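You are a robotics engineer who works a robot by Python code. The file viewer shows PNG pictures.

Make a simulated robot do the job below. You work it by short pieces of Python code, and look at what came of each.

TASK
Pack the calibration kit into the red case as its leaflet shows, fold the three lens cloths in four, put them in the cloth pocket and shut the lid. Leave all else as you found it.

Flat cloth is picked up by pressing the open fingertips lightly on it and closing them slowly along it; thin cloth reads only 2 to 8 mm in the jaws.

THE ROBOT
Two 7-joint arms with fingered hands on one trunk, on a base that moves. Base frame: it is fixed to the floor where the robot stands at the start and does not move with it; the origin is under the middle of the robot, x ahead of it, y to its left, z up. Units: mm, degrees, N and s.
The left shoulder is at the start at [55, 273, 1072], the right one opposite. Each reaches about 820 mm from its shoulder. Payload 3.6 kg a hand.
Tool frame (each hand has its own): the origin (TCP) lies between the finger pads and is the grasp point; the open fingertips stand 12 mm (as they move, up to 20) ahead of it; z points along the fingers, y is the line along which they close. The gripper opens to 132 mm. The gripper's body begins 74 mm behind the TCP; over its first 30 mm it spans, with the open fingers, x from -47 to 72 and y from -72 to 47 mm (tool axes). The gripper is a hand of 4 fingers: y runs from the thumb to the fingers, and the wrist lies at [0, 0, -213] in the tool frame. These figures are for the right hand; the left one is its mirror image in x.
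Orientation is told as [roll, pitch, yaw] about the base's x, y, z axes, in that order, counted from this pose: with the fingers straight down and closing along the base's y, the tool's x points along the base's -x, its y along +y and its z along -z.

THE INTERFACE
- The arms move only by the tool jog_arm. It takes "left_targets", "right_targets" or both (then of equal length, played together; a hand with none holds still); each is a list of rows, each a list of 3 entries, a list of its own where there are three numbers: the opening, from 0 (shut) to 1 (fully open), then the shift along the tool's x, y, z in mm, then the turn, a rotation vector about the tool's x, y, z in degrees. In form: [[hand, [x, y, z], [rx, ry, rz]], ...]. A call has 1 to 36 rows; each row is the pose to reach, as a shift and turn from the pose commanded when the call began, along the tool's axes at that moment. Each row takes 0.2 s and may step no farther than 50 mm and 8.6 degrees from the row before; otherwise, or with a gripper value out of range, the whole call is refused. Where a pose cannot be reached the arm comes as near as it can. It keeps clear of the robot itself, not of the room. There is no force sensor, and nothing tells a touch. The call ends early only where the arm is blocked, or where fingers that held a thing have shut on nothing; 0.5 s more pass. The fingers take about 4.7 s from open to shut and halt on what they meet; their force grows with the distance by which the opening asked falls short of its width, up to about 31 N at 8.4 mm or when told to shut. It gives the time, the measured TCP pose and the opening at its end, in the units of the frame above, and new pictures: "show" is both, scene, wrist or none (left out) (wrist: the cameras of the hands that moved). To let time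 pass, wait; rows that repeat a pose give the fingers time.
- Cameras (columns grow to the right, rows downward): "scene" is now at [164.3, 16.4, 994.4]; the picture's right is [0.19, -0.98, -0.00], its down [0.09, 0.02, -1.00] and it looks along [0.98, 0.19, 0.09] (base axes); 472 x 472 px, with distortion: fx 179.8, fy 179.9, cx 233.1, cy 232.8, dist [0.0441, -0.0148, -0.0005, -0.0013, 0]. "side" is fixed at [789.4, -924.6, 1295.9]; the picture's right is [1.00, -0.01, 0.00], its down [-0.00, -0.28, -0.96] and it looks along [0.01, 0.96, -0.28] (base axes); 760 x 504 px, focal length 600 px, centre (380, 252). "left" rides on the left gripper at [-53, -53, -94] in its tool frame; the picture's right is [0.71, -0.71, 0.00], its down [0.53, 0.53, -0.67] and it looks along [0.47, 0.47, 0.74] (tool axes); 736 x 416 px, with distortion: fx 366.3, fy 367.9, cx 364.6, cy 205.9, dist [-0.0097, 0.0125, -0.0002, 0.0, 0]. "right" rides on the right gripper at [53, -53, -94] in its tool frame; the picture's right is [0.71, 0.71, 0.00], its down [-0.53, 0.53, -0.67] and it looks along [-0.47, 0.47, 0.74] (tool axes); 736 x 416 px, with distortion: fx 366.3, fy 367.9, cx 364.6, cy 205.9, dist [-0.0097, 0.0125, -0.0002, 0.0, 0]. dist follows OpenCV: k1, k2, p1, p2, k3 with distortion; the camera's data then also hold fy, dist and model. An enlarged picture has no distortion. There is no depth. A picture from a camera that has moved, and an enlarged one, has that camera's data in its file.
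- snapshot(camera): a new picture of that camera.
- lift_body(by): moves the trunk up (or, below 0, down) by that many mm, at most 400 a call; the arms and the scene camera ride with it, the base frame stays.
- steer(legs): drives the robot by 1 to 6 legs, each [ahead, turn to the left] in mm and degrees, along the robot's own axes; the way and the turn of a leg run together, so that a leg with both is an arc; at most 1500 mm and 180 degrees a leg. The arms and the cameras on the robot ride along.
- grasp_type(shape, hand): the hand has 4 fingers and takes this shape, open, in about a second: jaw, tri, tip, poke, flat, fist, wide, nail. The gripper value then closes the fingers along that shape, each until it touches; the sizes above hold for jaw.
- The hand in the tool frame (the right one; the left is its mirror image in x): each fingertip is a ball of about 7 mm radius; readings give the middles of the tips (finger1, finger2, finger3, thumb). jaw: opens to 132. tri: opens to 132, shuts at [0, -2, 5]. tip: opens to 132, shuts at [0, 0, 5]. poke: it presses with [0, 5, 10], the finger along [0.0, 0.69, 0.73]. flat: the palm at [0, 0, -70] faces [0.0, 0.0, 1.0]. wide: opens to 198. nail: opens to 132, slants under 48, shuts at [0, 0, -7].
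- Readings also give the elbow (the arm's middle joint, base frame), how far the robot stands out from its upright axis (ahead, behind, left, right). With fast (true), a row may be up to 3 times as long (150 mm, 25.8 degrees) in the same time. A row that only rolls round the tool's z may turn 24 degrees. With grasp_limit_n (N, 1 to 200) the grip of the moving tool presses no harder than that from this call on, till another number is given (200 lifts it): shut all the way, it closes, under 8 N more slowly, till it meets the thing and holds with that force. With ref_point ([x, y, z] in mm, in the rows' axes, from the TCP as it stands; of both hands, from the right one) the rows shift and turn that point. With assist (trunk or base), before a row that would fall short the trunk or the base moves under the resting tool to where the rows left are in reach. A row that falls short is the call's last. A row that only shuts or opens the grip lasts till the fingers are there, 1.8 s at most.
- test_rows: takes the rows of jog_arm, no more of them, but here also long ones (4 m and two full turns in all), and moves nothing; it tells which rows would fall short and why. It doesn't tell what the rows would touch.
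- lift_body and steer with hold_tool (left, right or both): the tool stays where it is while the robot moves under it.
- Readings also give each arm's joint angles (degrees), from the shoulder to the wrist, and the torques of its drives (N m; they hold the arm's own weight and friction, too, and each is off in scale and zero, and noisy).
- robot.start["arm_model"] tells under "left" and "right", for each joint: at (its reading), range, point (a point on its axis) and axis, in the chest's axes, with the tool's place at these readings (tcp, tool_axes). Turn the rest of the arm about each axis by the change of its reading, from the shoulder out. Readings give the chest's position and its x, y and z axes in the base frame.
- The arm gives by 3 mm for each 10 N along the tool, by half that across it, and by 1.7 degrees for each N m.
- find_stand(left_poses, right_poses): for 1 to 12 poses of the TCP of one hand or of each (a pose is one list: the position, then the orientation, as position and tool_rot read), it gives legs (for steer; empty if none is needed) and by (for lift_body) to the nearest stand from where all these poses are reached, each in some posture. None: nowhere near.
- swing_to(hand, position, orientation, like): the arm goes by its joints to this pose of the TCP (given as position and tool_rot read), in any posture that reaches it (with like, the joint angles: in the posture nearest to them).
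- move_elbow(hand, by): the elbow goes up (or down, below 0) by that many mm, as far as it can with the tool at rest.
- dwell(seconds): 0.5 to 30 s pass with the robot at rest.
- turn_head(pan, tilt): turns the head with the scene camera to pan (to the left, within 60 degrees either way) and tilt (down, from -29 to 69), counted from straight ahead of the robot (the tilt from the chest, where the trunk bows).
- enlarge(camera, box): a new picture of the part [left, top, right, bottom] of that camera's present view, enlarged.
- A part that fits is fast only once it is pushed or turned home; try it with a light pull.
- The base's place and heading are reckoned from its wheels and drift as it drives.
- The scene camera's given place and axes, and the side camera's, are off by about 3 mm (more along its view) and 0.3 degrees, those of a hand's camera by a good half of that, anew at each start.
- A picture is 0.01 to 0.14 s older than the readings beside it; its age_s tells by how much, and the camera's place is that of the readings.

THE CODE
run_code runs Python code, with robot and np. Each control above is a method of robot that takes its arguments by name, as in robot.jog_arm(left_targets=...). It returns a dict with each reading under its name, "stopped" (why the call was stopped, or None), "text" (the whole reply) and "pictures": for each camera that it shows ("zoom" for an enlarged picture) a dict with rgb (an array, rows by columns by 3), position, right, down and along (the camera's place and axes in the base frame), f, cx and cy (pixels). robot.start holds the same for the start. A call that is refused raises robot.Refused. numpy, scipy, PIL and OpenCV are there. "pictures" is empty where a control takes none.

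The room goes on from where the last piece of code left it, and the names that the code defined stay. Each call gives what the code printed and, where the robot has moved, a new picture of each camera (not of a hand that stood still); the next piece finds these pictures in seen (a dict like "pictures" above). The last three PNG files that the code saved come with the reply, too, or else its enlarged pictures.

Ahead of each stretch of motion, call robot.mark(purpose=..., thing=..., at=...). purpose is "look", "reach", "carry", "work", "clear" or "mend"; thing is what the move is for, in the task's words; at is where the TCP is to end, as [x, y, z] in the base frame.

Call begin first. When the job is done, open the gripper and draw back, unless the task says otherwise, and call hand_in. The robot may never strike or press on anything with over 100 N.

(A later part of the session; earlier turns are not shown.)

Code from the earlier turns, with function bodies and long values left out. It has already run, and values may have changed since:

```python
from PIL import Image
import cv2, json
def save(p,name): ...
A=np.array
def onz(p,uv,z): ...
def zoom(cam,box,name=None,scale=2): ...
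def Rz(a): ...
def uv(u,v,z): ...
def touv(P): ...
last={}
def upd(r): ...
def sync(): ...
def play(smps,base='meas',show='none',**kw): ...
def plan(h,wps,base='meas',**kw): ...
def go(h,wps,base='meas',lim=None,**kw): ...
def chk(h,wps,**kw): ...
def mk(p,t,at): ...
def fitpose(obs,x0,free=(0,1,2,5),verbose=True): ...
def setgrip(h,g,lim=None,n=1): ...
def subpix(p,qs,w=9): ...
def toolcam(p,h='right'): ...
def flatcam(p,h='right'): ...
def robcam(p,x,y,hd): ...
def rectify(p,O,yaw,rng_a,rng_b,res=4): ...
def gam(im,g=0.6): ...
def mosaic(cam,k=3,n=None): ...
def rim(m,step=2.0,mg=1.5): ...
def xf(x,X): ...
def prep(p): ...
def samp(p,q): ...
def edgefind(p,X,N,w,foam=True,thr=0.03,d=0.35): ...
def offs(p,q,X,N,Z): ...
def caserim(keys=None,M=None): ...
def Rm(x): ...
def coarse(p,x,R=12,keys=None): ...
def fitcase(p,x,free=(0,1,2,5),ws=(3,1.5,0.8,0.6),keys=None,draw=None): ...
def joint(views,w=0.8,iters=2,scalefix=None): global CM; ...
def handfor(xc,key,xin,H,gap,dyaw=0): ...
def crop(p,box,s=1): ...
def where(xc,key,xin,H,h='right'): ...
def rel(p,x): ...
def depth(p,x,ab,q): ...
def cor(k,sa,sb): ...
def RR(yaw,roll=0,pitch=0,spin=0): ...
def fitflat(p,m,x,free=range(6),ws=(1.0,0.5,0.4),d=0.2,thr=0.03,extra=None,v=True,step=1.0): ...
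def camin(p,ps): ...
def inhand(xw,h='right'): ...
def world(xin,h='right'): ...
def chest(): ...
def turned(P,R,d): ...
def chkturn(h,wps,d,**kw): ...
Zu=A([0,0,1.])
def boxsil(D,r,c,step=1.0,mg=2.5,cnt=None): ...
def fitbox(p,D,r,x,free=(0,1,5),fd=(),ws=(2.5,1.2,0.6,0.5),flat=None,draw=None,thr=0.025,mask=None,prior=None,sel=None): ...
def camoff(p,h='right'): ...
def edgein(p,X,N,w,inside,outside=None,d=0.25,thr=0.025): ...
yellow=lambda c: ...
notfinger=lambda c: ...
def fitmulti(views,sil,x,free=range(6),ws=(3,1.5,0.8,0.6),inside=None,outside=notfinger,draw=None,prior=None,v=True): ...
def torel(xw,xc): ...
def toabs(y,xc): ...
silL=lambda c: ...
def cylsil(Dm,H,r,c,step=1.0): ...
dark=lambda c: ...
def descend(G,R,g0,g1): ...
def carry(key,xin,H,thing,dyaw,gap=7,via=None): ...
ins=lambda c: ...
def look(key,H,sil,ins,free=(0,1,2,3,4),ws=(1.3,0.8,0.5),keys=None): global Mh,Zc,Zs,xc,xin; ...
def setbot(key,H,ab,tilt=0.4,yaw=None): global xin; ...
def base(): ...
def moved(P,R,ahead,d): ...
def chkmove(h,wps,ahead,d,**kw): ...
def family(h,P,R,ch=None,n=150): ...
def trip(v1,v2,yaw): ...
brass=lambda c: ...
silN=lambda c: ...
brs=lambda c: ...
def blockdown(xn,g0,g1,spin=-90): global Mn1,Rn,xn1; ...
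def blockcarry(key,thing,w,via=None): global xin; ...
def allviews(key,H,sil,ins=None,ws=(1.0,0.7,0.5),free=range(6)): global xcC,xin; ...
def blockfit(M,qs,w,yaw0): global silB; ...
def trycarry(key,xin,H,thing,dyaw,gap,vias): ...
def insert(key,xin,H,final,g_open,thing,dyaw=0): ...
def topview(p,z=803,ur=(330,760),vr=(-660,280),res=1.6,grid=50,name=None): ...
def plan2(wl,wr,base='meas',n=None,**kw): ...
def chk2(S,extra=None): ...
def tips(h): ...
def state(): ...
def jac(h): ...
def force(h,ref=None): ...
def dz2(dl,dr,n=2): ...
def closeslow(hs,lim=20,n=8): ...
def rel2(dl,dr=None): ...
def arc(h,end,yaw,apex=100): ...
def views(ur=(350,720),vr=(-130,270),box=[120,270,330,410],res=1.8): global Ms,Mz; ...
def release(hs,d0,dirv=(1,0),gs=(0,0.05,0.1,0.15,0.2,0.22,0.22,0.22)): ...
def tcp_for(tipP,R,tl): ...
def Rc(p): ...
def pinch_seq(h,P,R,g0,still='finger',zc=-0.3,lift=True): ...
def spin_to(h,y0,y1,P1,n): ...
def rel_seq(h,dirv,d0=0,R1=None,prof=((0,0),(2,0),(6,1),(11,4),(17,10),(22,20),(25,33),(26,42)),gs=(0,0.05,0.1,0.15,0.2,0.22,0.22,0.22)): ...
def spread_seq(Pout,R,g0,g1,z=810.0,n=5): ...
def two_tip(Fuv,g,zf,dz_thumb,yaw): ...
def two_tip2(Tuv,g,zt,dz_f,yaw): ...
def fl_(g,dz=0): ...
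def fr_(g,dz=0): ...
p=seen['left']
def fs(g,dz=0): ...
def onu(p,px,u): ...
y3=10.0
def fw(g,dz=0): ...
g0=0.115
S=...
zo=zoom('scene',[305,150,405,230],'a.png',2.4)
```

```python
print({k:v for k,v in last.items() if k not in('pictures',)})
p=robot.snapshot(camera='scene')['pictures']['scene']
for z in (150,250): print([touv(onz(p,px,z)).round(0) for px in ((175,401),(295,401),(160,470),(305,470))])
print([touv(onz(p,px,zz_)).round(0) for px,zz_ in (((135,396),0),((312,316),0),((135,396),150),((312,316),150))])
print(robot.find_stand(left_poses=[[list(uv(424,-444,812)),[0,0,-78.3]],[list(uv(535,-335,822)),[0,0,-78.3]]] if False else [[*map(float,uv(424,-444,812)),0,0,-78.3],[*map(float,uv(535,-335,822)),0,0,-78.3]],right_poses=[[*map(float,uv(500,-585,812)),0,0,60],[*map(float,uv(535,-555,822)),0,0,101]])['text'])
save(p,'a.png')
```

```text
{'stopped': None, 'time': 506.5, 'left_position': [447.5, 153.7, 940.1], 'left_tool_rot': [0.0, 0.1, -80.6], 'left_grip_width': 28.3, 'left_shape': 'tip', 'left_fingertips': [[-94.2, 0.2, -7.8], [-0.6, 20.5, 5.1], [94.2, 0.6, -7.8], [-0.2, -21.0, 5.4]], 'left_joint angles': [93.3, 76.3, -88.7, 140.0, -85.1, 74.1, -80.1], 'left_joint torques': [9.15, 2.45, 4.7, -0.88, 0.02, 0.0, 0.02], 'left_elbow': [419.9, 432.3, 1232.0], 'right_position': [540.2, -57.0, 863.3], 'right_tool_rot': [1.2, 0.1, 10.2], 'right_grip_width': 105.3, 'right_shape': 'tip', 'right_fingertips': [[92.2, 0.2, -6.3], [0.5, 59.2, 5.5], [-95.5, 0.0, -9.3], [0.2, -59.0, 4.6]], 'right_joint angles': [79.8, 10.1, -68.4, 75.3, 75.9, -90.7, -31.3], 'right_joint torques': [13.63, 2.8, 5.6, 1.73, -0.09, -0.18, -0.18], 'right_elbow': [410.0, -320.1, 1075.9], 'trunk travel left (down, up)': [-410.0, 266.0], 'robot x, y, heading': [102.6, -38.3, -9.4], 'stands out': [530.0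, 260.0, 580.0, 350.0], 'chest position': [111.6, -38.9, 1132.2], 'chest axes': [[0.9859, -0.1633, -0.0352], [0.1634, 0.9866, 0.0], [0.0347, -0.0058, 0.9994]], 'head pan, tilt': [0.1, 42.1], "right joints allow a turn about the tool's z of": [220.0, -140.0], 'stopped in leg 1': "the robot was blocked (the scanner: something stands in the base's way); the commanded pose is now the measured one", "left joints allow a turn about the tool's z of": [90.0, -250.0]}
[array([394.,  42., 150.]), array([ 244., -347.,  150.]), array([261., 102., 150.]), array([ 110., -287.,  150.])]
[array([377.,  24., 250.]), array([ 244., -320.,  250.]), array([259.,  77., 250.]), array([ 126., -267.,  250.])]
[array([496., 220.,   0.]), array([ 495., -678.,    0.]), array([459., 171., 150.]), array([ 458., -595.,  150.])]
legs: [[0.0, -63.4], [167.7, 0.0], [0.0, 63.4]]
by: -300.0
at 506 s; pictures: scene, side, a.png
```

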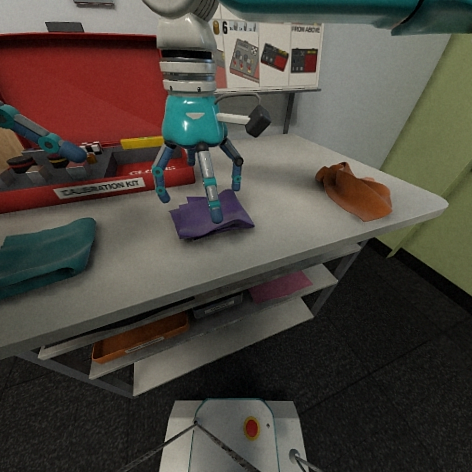

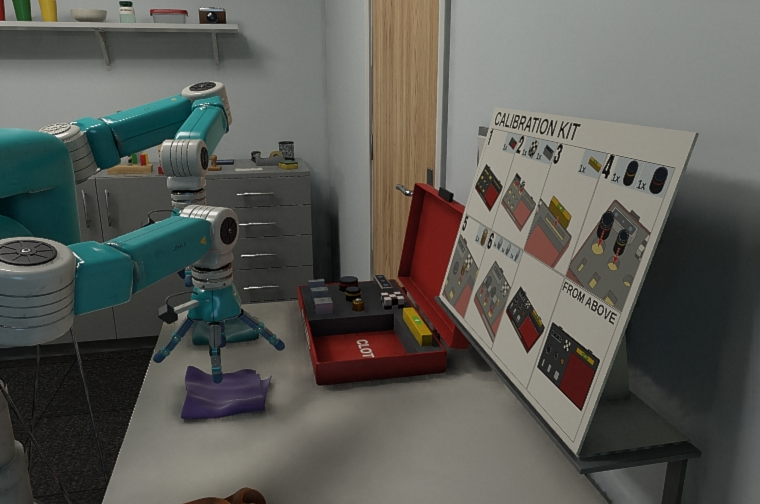

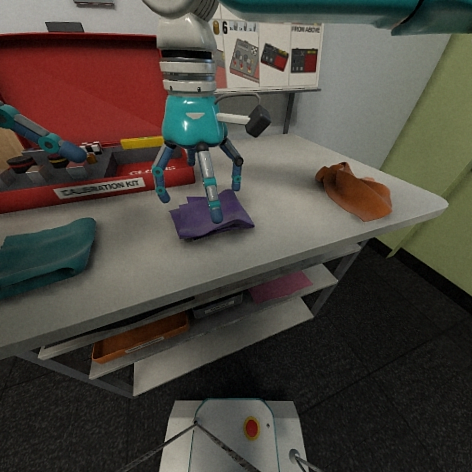

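```python
mk('reach','orange lens cloth',uv(424,-444,812))
r=upd(robot.steer(legs=[[20,-12]])); print(r['stopped'], r['robot x, y, heading']); sync(); state()
print(r['chest position'], touv(A(r['chest position'])))
zo=zoom('scene',[255,140,375,230],'a.png',2.4)
Image.fromarray(topview(zo,ur=(370,640),vr=(-680,-390),res=3,grid=25)).save('c0.png')
```

```text
None [121.4, -33.3, -21.2]
left uv [506.4 -19.1 940.4] cmd z 940.4 w 28.3 [[-94.2, 0.2, -7.8], [-0.6, 20.5, 5.1], [94.2, 0.6, -7.8], [-0.2, -21.0, 5.4]] [9.35, 2.38, 4.51, -0.77, -0.02, -0.06, 0.05]
right uv [ 507.8 -249.2  863.5] cmd z 863.5 w 105.8 [[93.3, -0.3, -5.5], [0.5, 59.2, 5.5], [-96.9, 0.3, -10.5], [0.2, -59.0, 4.6]] [13.43, 3.47, 5.11, 1.93, -0.11, -0.17, -0.03]
[131.2, -36.1, 1132.3] [ 121.15  -61.96 1132.3 ]
at 508 s; pictures: scene, right, left, side, a.png, c0.png
```

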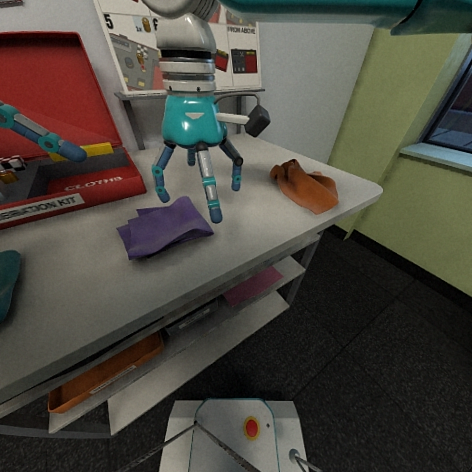

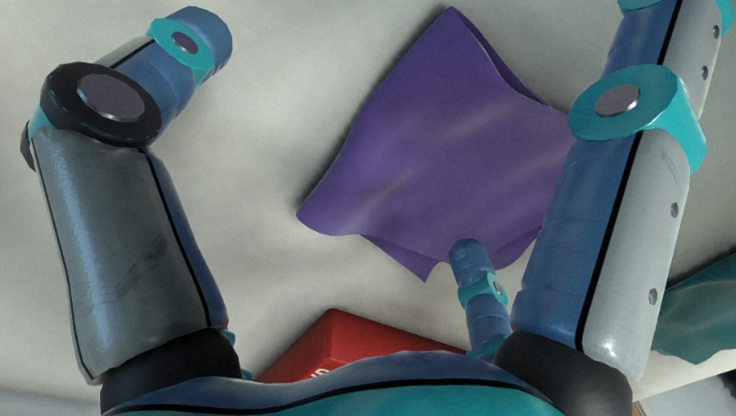

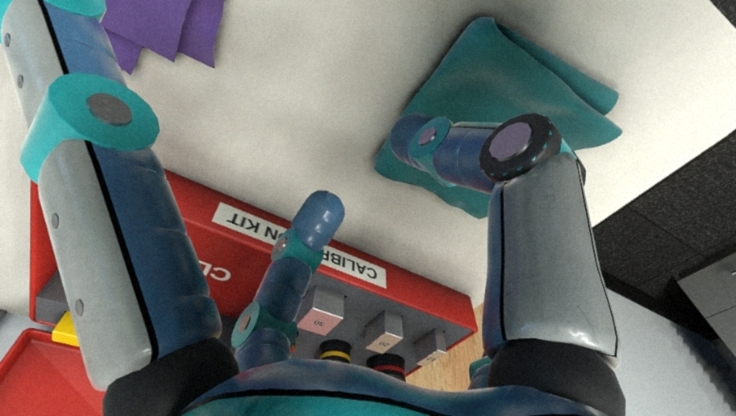

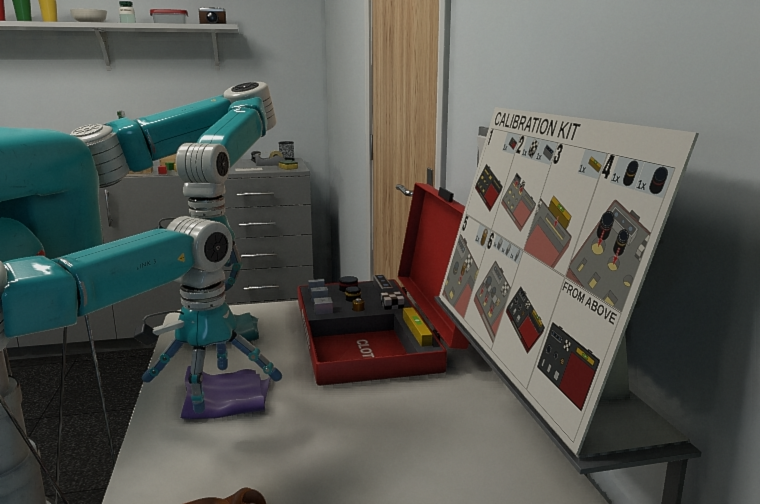

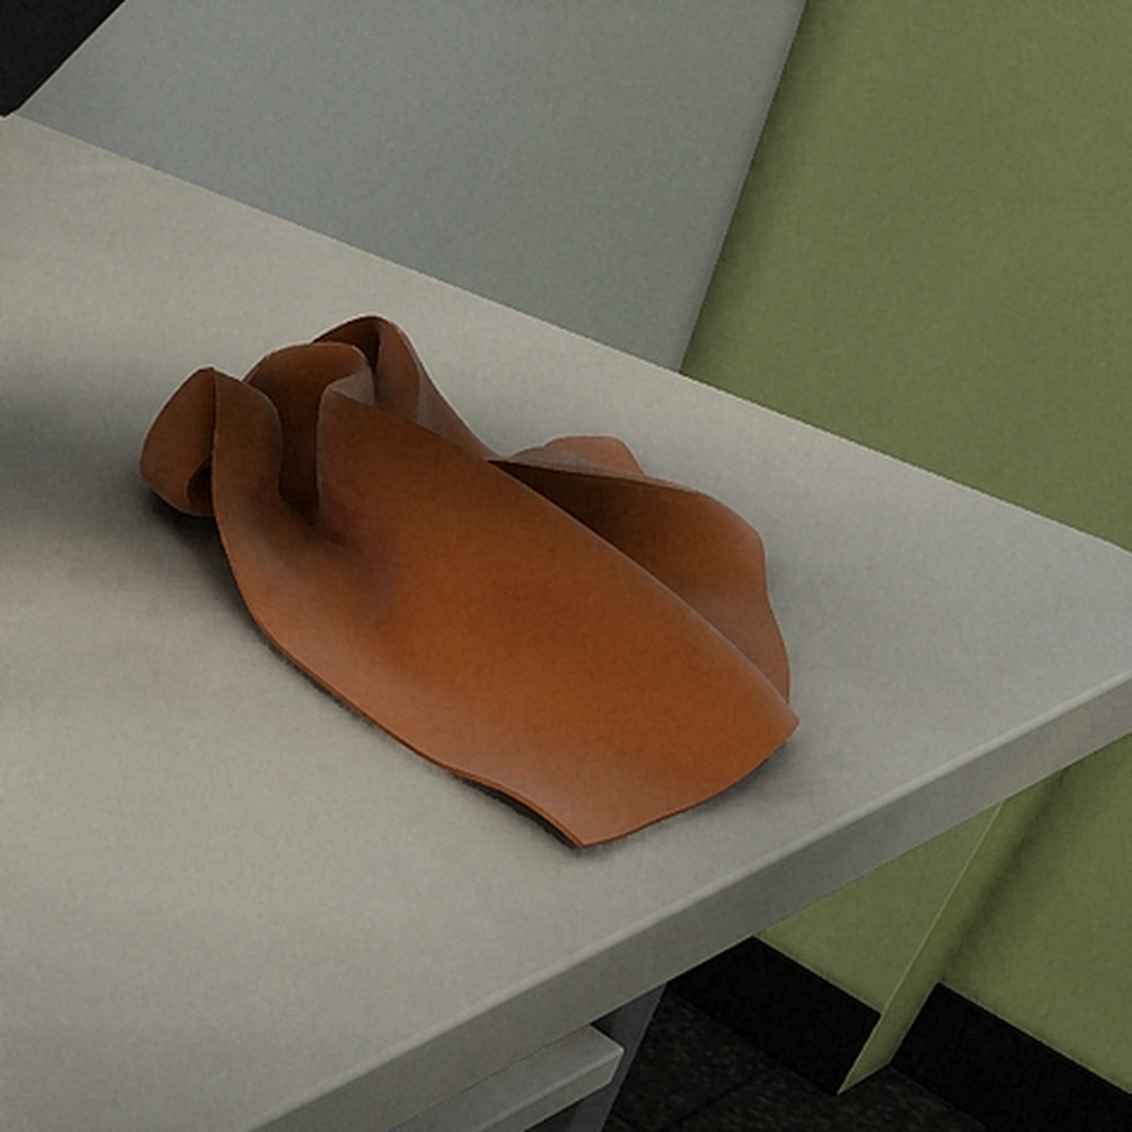

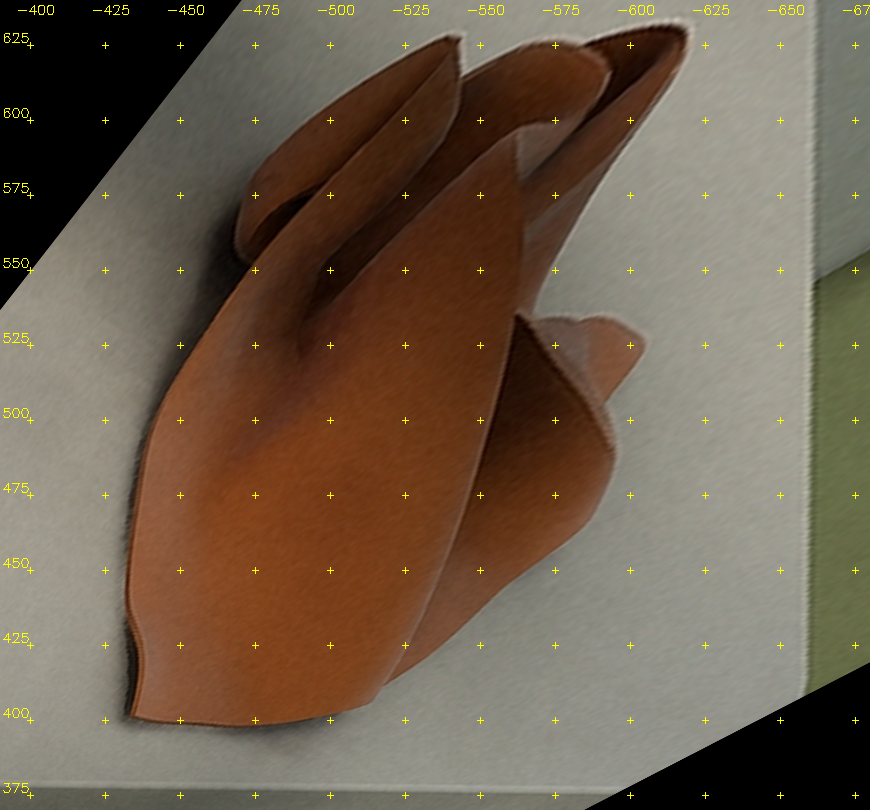

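```python
wl=[(uv(470,-200,925),RR(-80),0.2),(uv(432,-375,885),RR(-79),0.2)]
wr=[(uv(500,-370,915),RR(5),0.45),(uv(485,-580,925),RR(15),0.2)]
S=plan2(wl,wr,base='meas',v=42,blend=60); print(len(S['left']))
if chk2(S):
    mk('reach','orange lens cloth',wr[-1][0])
    play(S,'meas'); state()
```

```text
14
['every row is in reach']
left t 511.5 pos [498.7, -279.7, 885.3] rot [0.1, 0.2, -79.0] w 28.8 q [97.6, 5.0, -86.0, 63.6, -82.3, 78.4, -71.2] stopped None
right t 511.5 pos [591.7, -469.9, 925.5] rot [0.1, 0.0, 15.2] w 25.5 q [79.6, 39.8, -62.7, 60.6, 82.9, -93.5, -90.9] stopped None
left uv [ 431.6 -375.   885.3] cmd z 885.0 w 28.8 [[-94.2, 0.2, -7.8], [-0.6, 20.5, 5.1], [94.2, 0.6, -7.8], [-0.2, -21.0, 5.4]] [14.83, 5.33, 5.08, -0.69, -0.09, -0.11, 0.06]
right uv [ 484.1 -580.1  925.5] cmd z 925.0 w 25.5 [[92.1, -1.0, -5.9], [0.3, 19.1, 4.2], [-95.6, 0.0, -8.3], [-0.4, -18.8, 5.5]] [15.49, 6.04, 5.09, 1.49, -0.17, -0.14, -0.01]
at 511 s; pictures: scene, right, left, side
```

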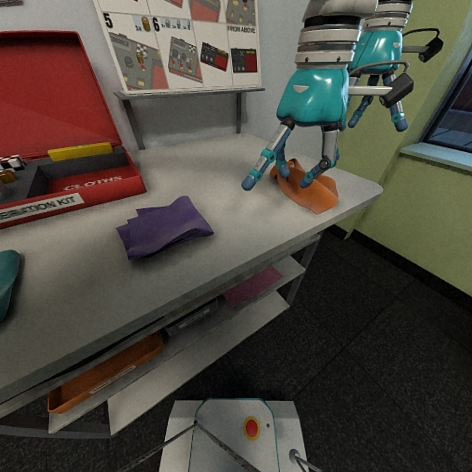

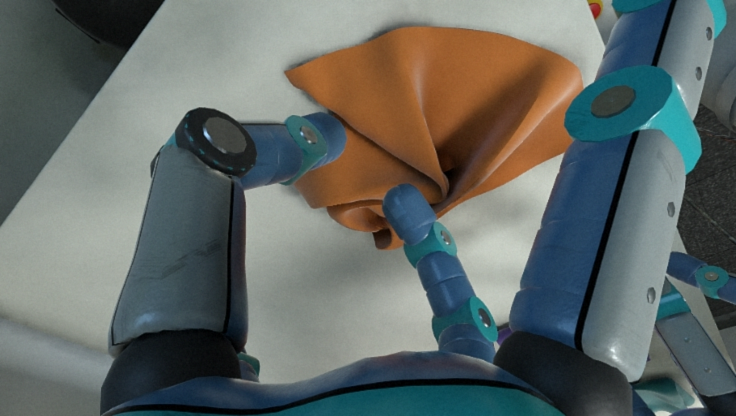

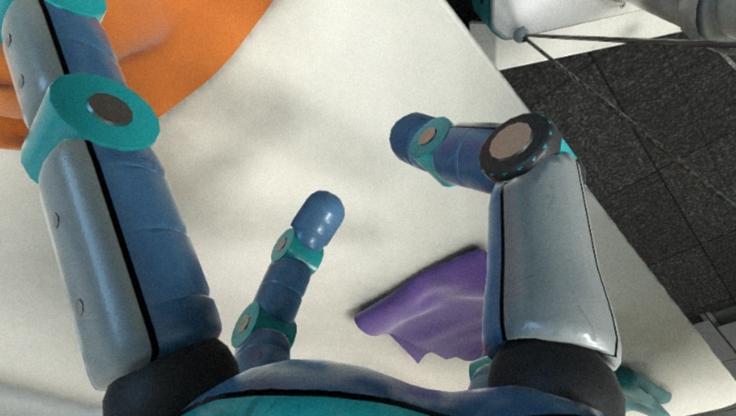

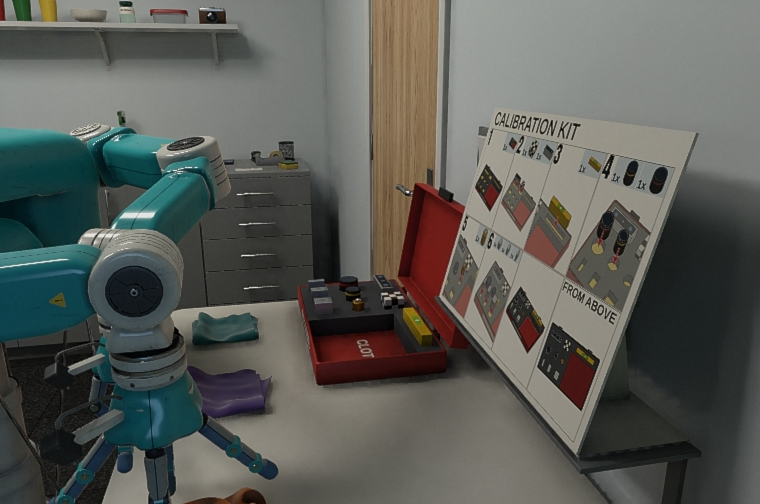

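```python
zr=zoom('right',[260,0,600,270],'a.png',1.7)
Image.fromarray(topview(zr,z=803,ur=(370,640),vr=(-680,-390),res=3,grid=25)).save('c0.png')
zl=zoom('left',[0,0,300,170],'b.png',1.2)
```

```text
at 511 s; pictures: a.png, c0.png, b.png
```

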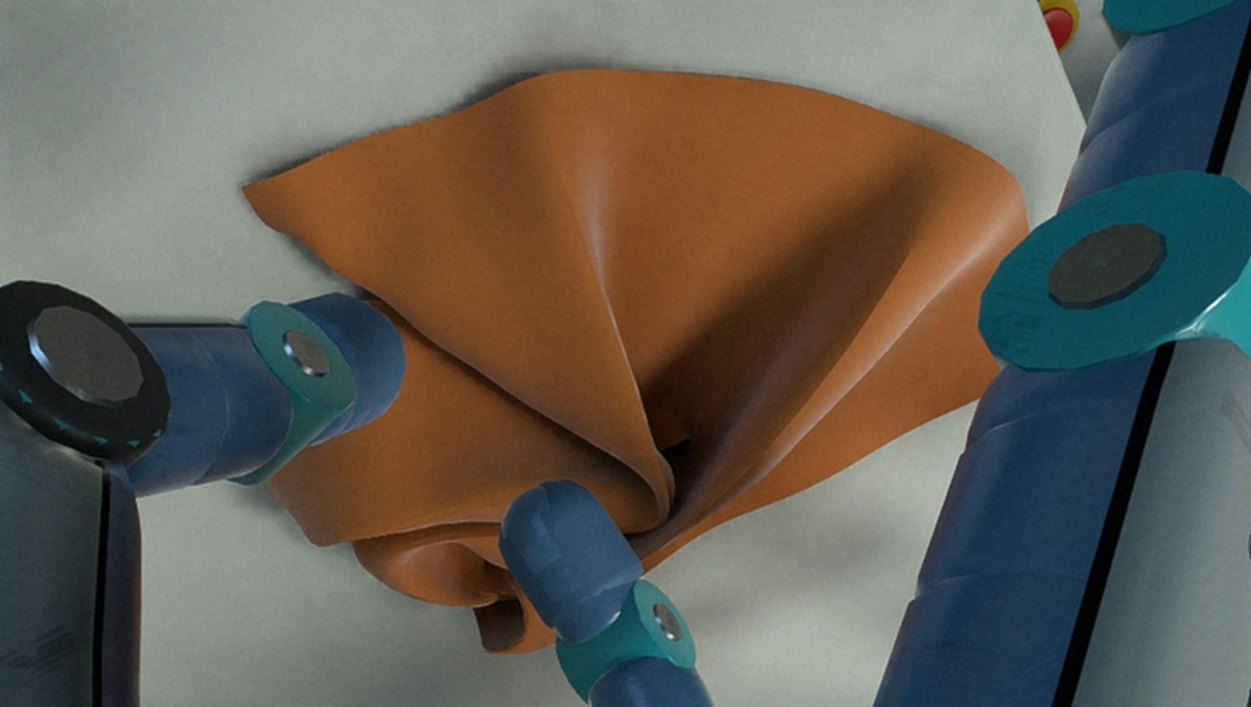

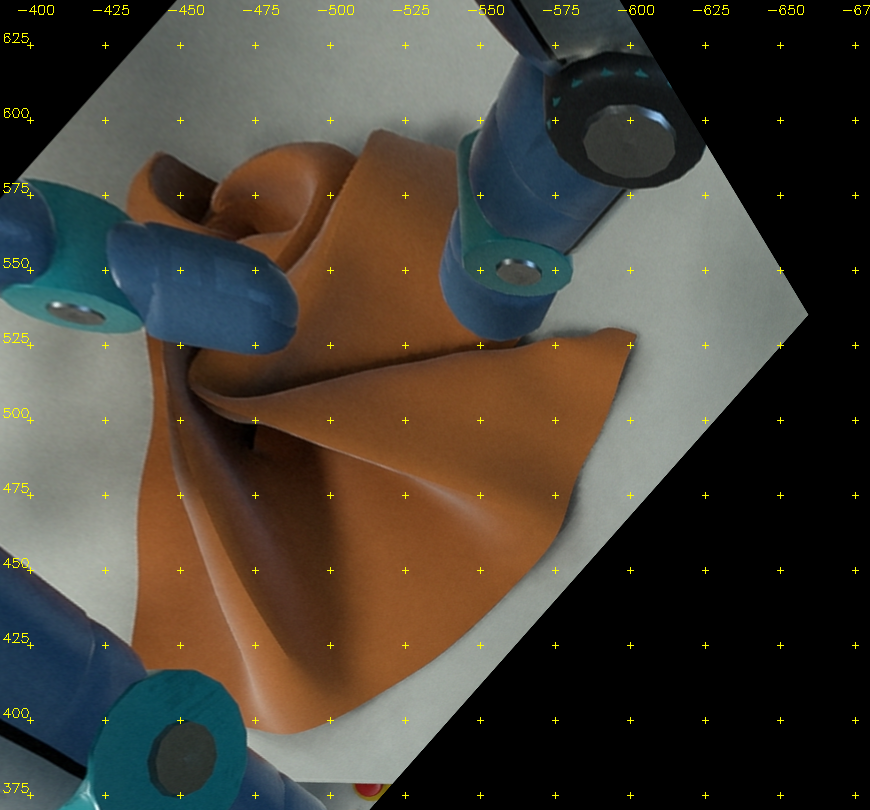

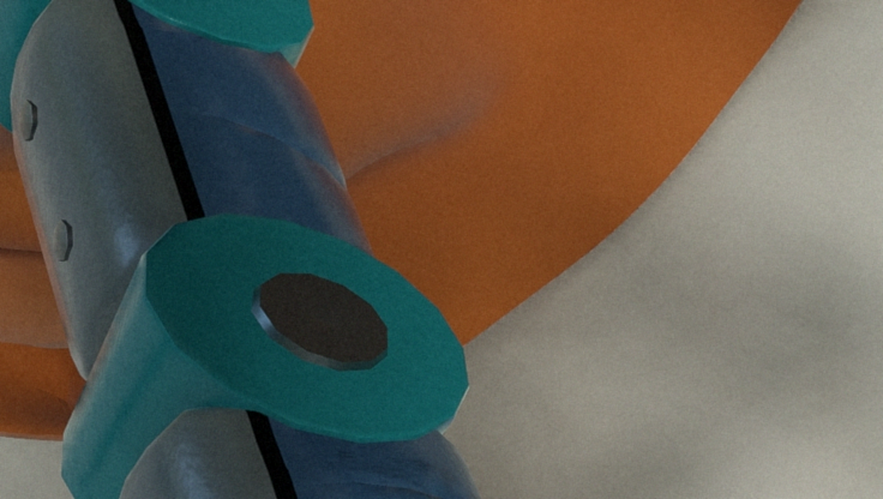

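```python
def bd(b): return A([np.cos(np.radians(b)),np.sin(np.radians(b))])
g0=0.2; hs=7+66*g0
Ac=A([402,-429.]); Dc=A([528.3,-601.8]); bl,br=-42,120
pl=Ac+bd(-45)*10+bd(bl)*hs; pr=Dc+bd(126)*11+bd(br)*hs
RL_=RR(bl-78.3,0.1); RR_=RR(br-78.3,0.1)
print(pl,pr)
wl=[(uv(*pl,852),RL_,0.19),(uv(*pl,836),RL_,0.19)]
wr=[(uv(*pr,870),RR_,0.19),(uv(*pr,836),RR_,0.19)]
S=plan2(wl,wr,base='cmd',v=30,blend=24); print(len(S['left']))
ex={'left':[(uv(*pl,810),RL_,g0)],'right':[(uv(*pr,810),RR_,g0)]}
ok=chk2(S,ex)
```

```text
[ 424.08 -449.59] [ 511.73 -575.41]
9
["left hand would fall short: row 4, 5, 6, 7, 8, 9, 10 (row 4: the arm would meet the robot's body; short by 13.0 mm and 6.0 degrees; no clear posture reaches the last pose from here; it does with the base 200.0 mm ahead and 0.0 to the left and the trunk moved b"]
at 511 s; pictures: scene, side
```

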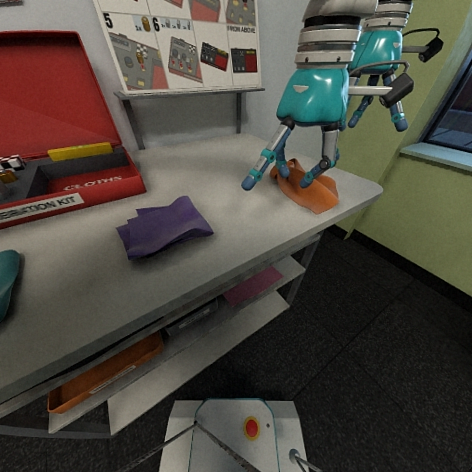

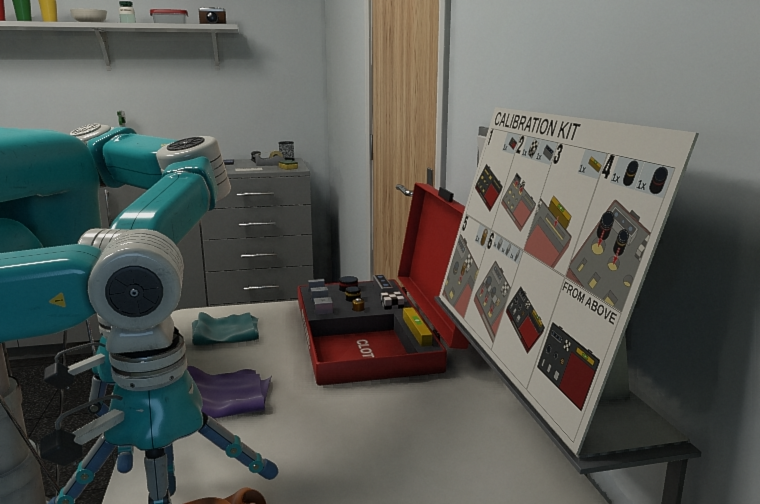

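```python
S={'right':plan('right',[(uv(*pr,870),RR_,0.19),(uv(*pr,834),RR_,0.19)],'cmd',v=30,blend=24)}
if chk2(S,{'right':[(uv(*pr,810),RR_,g0),(uv(430,-565,830),RR(5),0)]}):
    mk('reach','orange lens cloth',uv(*pr,810))
    play(S,'cmd'); state()
    zr=zoom('right',[200,0,560,280],'a.png',1.5)
    im=topview(zr,z=803,ur=(460,570),vr=(-630,-520),res=6,grid=10)
    for t in tips('right'):
        t=touv(t); cv2.circle(im,(int((-520-t[1])*6),int((570-t[0])*6)),40,(0,255,0),1)
    Image.fromarray(im).save('c0.png')
```

```text
['every row is in reach']
right t 513.2 pos [617.6, -460.0, 833.5] rot [0.0, 0.0, 41.7] w 24.4 q [75.5, 28.8, -65.5, 44.4, 78.8, -84.2, -124.0] stopped None
left uv [ 432.1 -374.8  885.3] cmd z 885.0 w 28.8 [[-94.2, 0.2, -7.8], [-0.6, 20.5, 5.1], [94.2, 0.6, -7.8], [-0.2, -21.0, 5.4]] [14.48, 4.99, 5.05, -0.79, 0.02, -0.03, -0.01]
right uv [ 511.5 -575.7  833.5] cmd z 834.0 w 24.4 [[91.9, 0.1, -5.0], [0.3, 19.1, 4.2], [-95.6, 0.0, -8.3], [-0.4, -18.8, 5.5]] [16.01, 5.9, 3.68, 1.53, -0.16, -0.1, -0.04]
at 513 s; pictures: scene, right, side, a.png, c0.png
```

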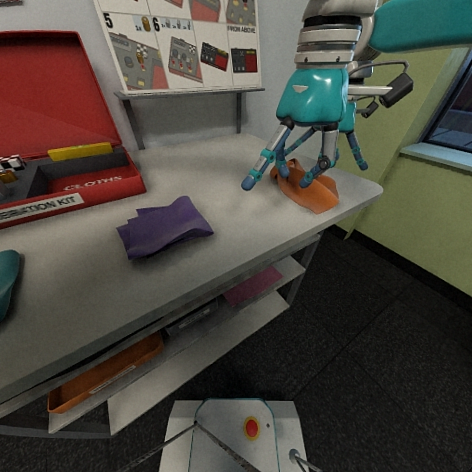

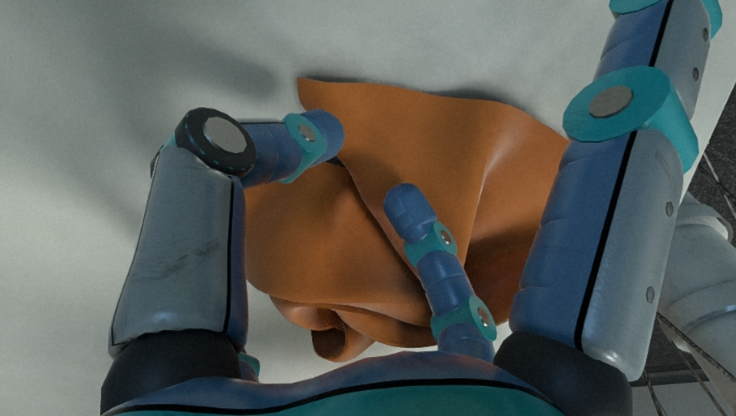

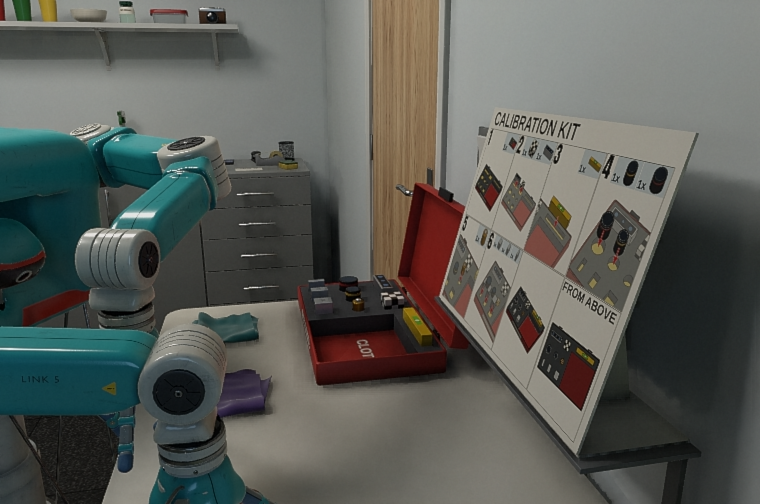

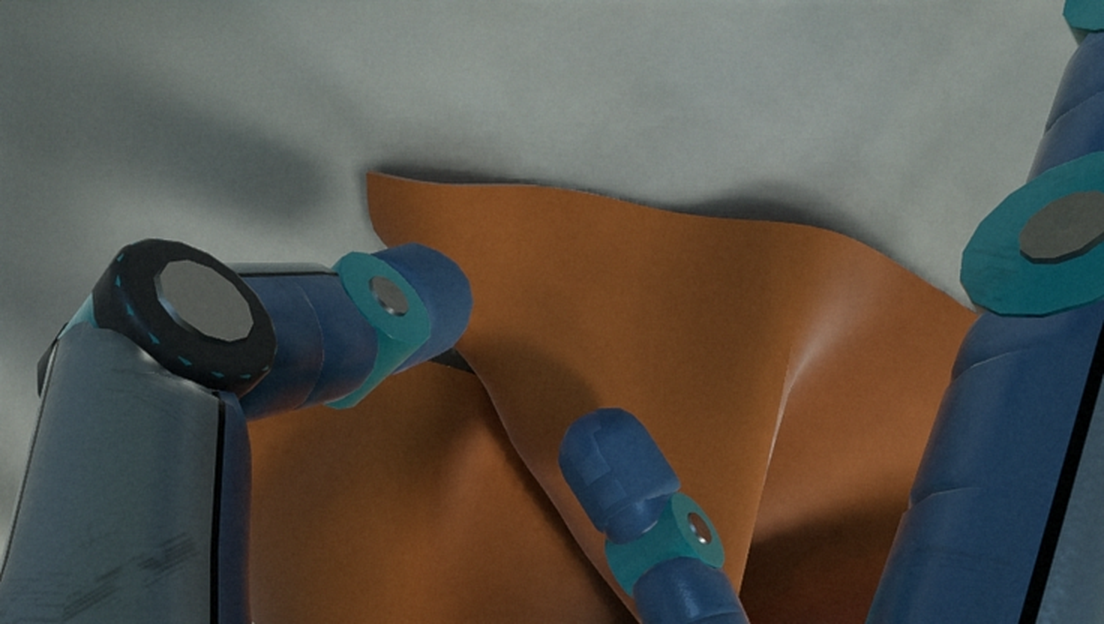

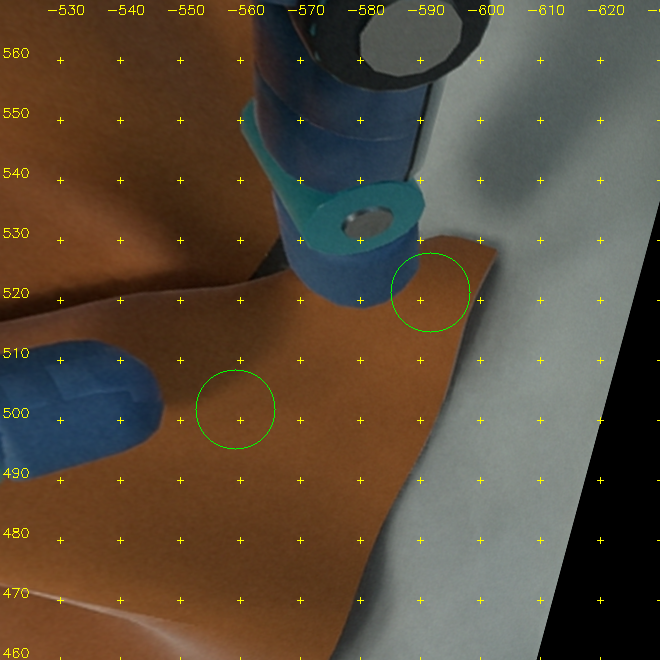

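```python
br=126; RR_=RR(br-78.3,0.1); pr=A([521.5,-593])+bd(br)*hs; Pd=uv(*pr,809.5)
S=plan('right',[(Pd+Zu*11,RR_,0.19)],'cmd',n=3)+[(Pd+Zu*dz,RR_,g0) for dz in (5,1,0)]
play({'right':S},'cmd'); state()
closeslow(['right'])
mk('work','orange lens cloth',Pd+Zu*25)
play({'right':[(Pd+Zu*dz,RR_,0) for dz in (4,14,22,25)]},'cmd'); state()
zr=zoom('right',[200,0,560,280],'a.png',1.5)
```

```text
right t 514.6 pos [616.5, -461.8, 813.2] rot [0.1, 0.0, 47.6] w 26.9 q [74.2, 27.1, -65.8, 41.3, 78.2, -82.2, -131.7] stopped None
left uv [ 431.8 -374.5  885.3] cmd z 885.0 w 28.8 [[-94.2, 0.2, -7.8], [-0.6, 20.5, 5.1], [94.2, 0.6, -7.8], [-0.2, -21.0, 5.4]] [13.97, 4.45, 5.26, -1.31, -0.01, -0.02, -0.02]
right uv [ 510.  -577.2  813.2] cmd z 809.5 w 26.9 [[91.9, 0.1, -5.0], [0.3, 19.1, 4.2], [-95.6, 0.0, -8.3], [0.3, -20.1, 4.5]] [12.95, 3.82, 2.75, 0.79, -0.13, 0.02, -0.09]
STOPPED stopped in row 8 (right hand): the arm was blocked; the commanded pose is now the measured one
right t 517.1 pos [616.5, -459.8, 812.7] rot [0.2, 0.2, 47.6] w 9.5 q [74.2, 27.1, -65.8, 41.8, 78.1, -82.4, -131.2] stopped stopped in row 8 (right hand): the arm was blocked; the commanded pose is now the measured one
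left uv [ 432.1 -374.7  884.9] cmd z 884.9 w 28.8 [[-94.2, 0.2, -7.8], [-0.6, 20.5, 5.1], [94.2, 0.6, -7.8], [-0.2, -21.0, 5.4]] [14.93, 5.07, 5.25, -0.64, 0.03, 0.04, 0.04]
right uv [ 510.4 -575.3  812.7] cmd z 812.7 w 9.5 [[84.9, 0.2, 0.2], [0.2, 1.8, 0.1], [-84.2, 0.0, -0.5], [0.0, -7.9, 4.7]] [15.85, 5.87, 3.43, 1.68, -0.04, -0.1, -0.09]
right t 518.2 pos [616.2, -461.2, 834.1] rot [0.1, -0.4, 47.6] w 9.5 q [75.1, 29.4, -64.8, 45.4, 78.5, -84.2, -129.8] stopped None
left uv [ 432.2 -374.8  885. ] cmd z 884.9 w 28.8 [[-94.2, 0.2, -7.8], [-0.6, 20.5, 5.1], [94.2, 0.6, -7.8], [-0.2, -21.0, 5.4]] [14.24, 4.86, 5.14, -0.98, 0.0, -0.05, 0.02]
right uv [ 509.9 -576.6  834.1] cmd z 834.5 w 9.5 [[84.9, 0.2, 0.2], [0.2, 1.8, 0.1], [-84.2, 0.0, -0.5], [0.0, -7.9, 4.7]] [16.2, 5.24, 4.33, 1.3, -0.04, -0.17, -0.11]
at 518 s; pictures: scene, right, side, a.png
```

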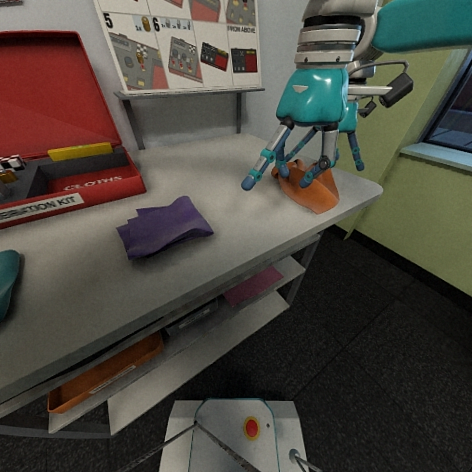

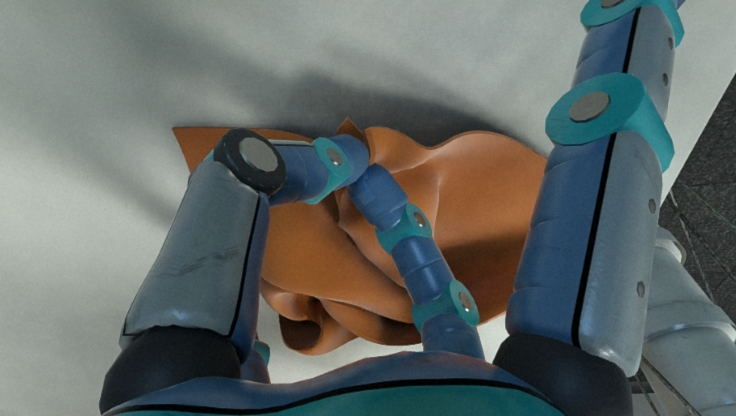

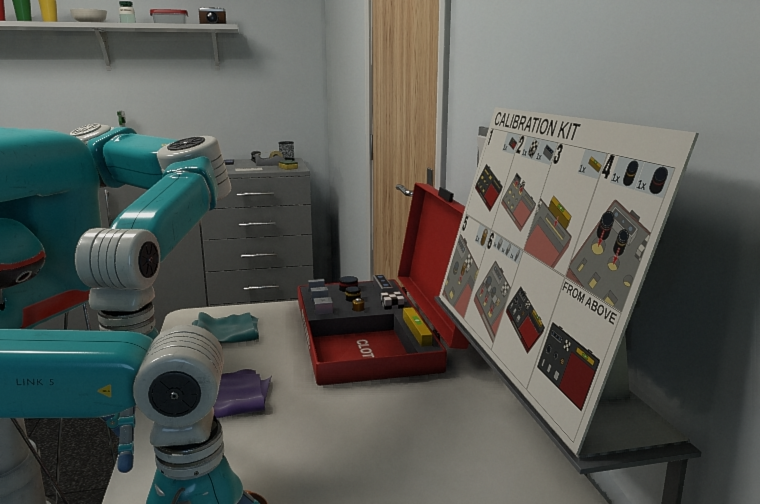

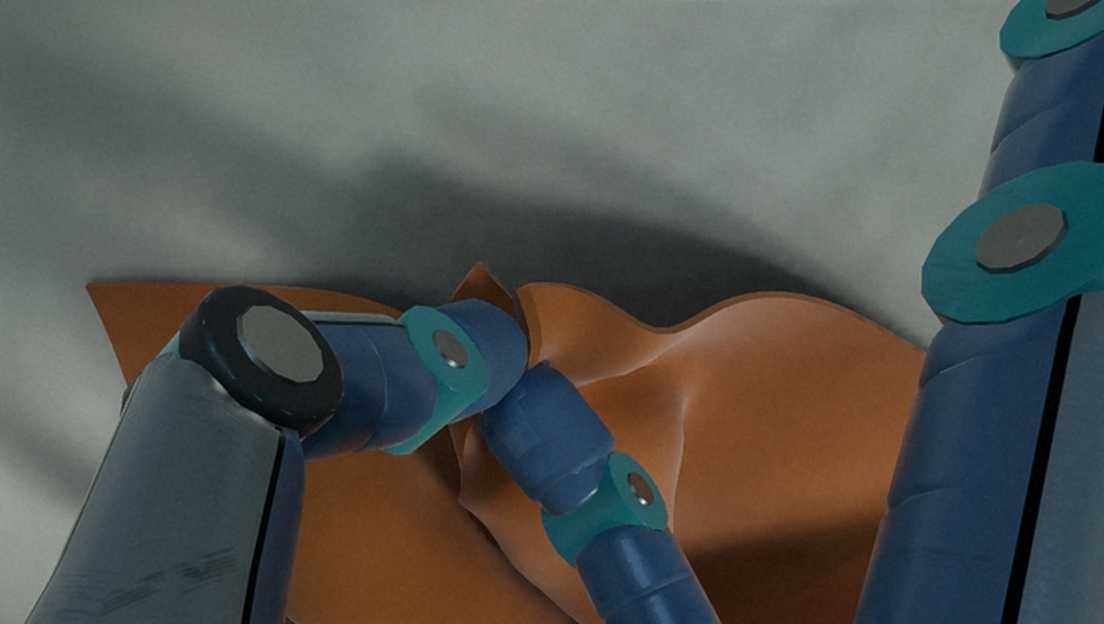

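```python
w=[(uv(470,-586,838),RR(30),0),(uv(432,-585,842),RR(10),0)]
mk('work','orange lens cloth',w[-1][0])
go('right',w,base='cmd',v=22,blend=30); state()
zo=zoom('scene',[255,140,385,240],'a.png',2.2)
Image.fromarray(np.hstack([topview(zo,ur=(340,640),vr=(-660,-340),res=2.4,grid=25),topview(robot.snapshot(camera='left')['pictures']['left'],ur=(340,640),vr=(-660,-340),res=2.4,grid=25)])).save('c0.png')
```

```text
right t 520.4 pos [541.3, -484.6, 841.8] rot [0.2, -0.1, 10.1] w 9.5 q [66.8, 46.2, -61.7, 74.5, 78.2, -87.0, -81.8] stopped None
left uv [ 432.2 -374.7  885. ] cmd z 884.9 w 28.8 [[-94.2, 0.2, -7.8], [-0.6, 20.5, 5.1], [94.2, 0.6, -7.8], [-0.2, -21.0, 5.4]] [14.25, 4.76, 5.16, -0.84, 0.02, -0.01, 0.03]
right uv [ 431.8 -584.3  841.8] cmd z 842.0 w 9.5 [[84.9, 0.2, 0.2], [0.2, 1.8, 0.1], [-84.2, 0.0, -0.5], [0.0, -7.9, 4.7]] [14.1, 5.93, 5.38, 1.24, -0.09, -0.19, -0.13]
at 520 s; pictures: scene, right, side, a.png, c0.png
```

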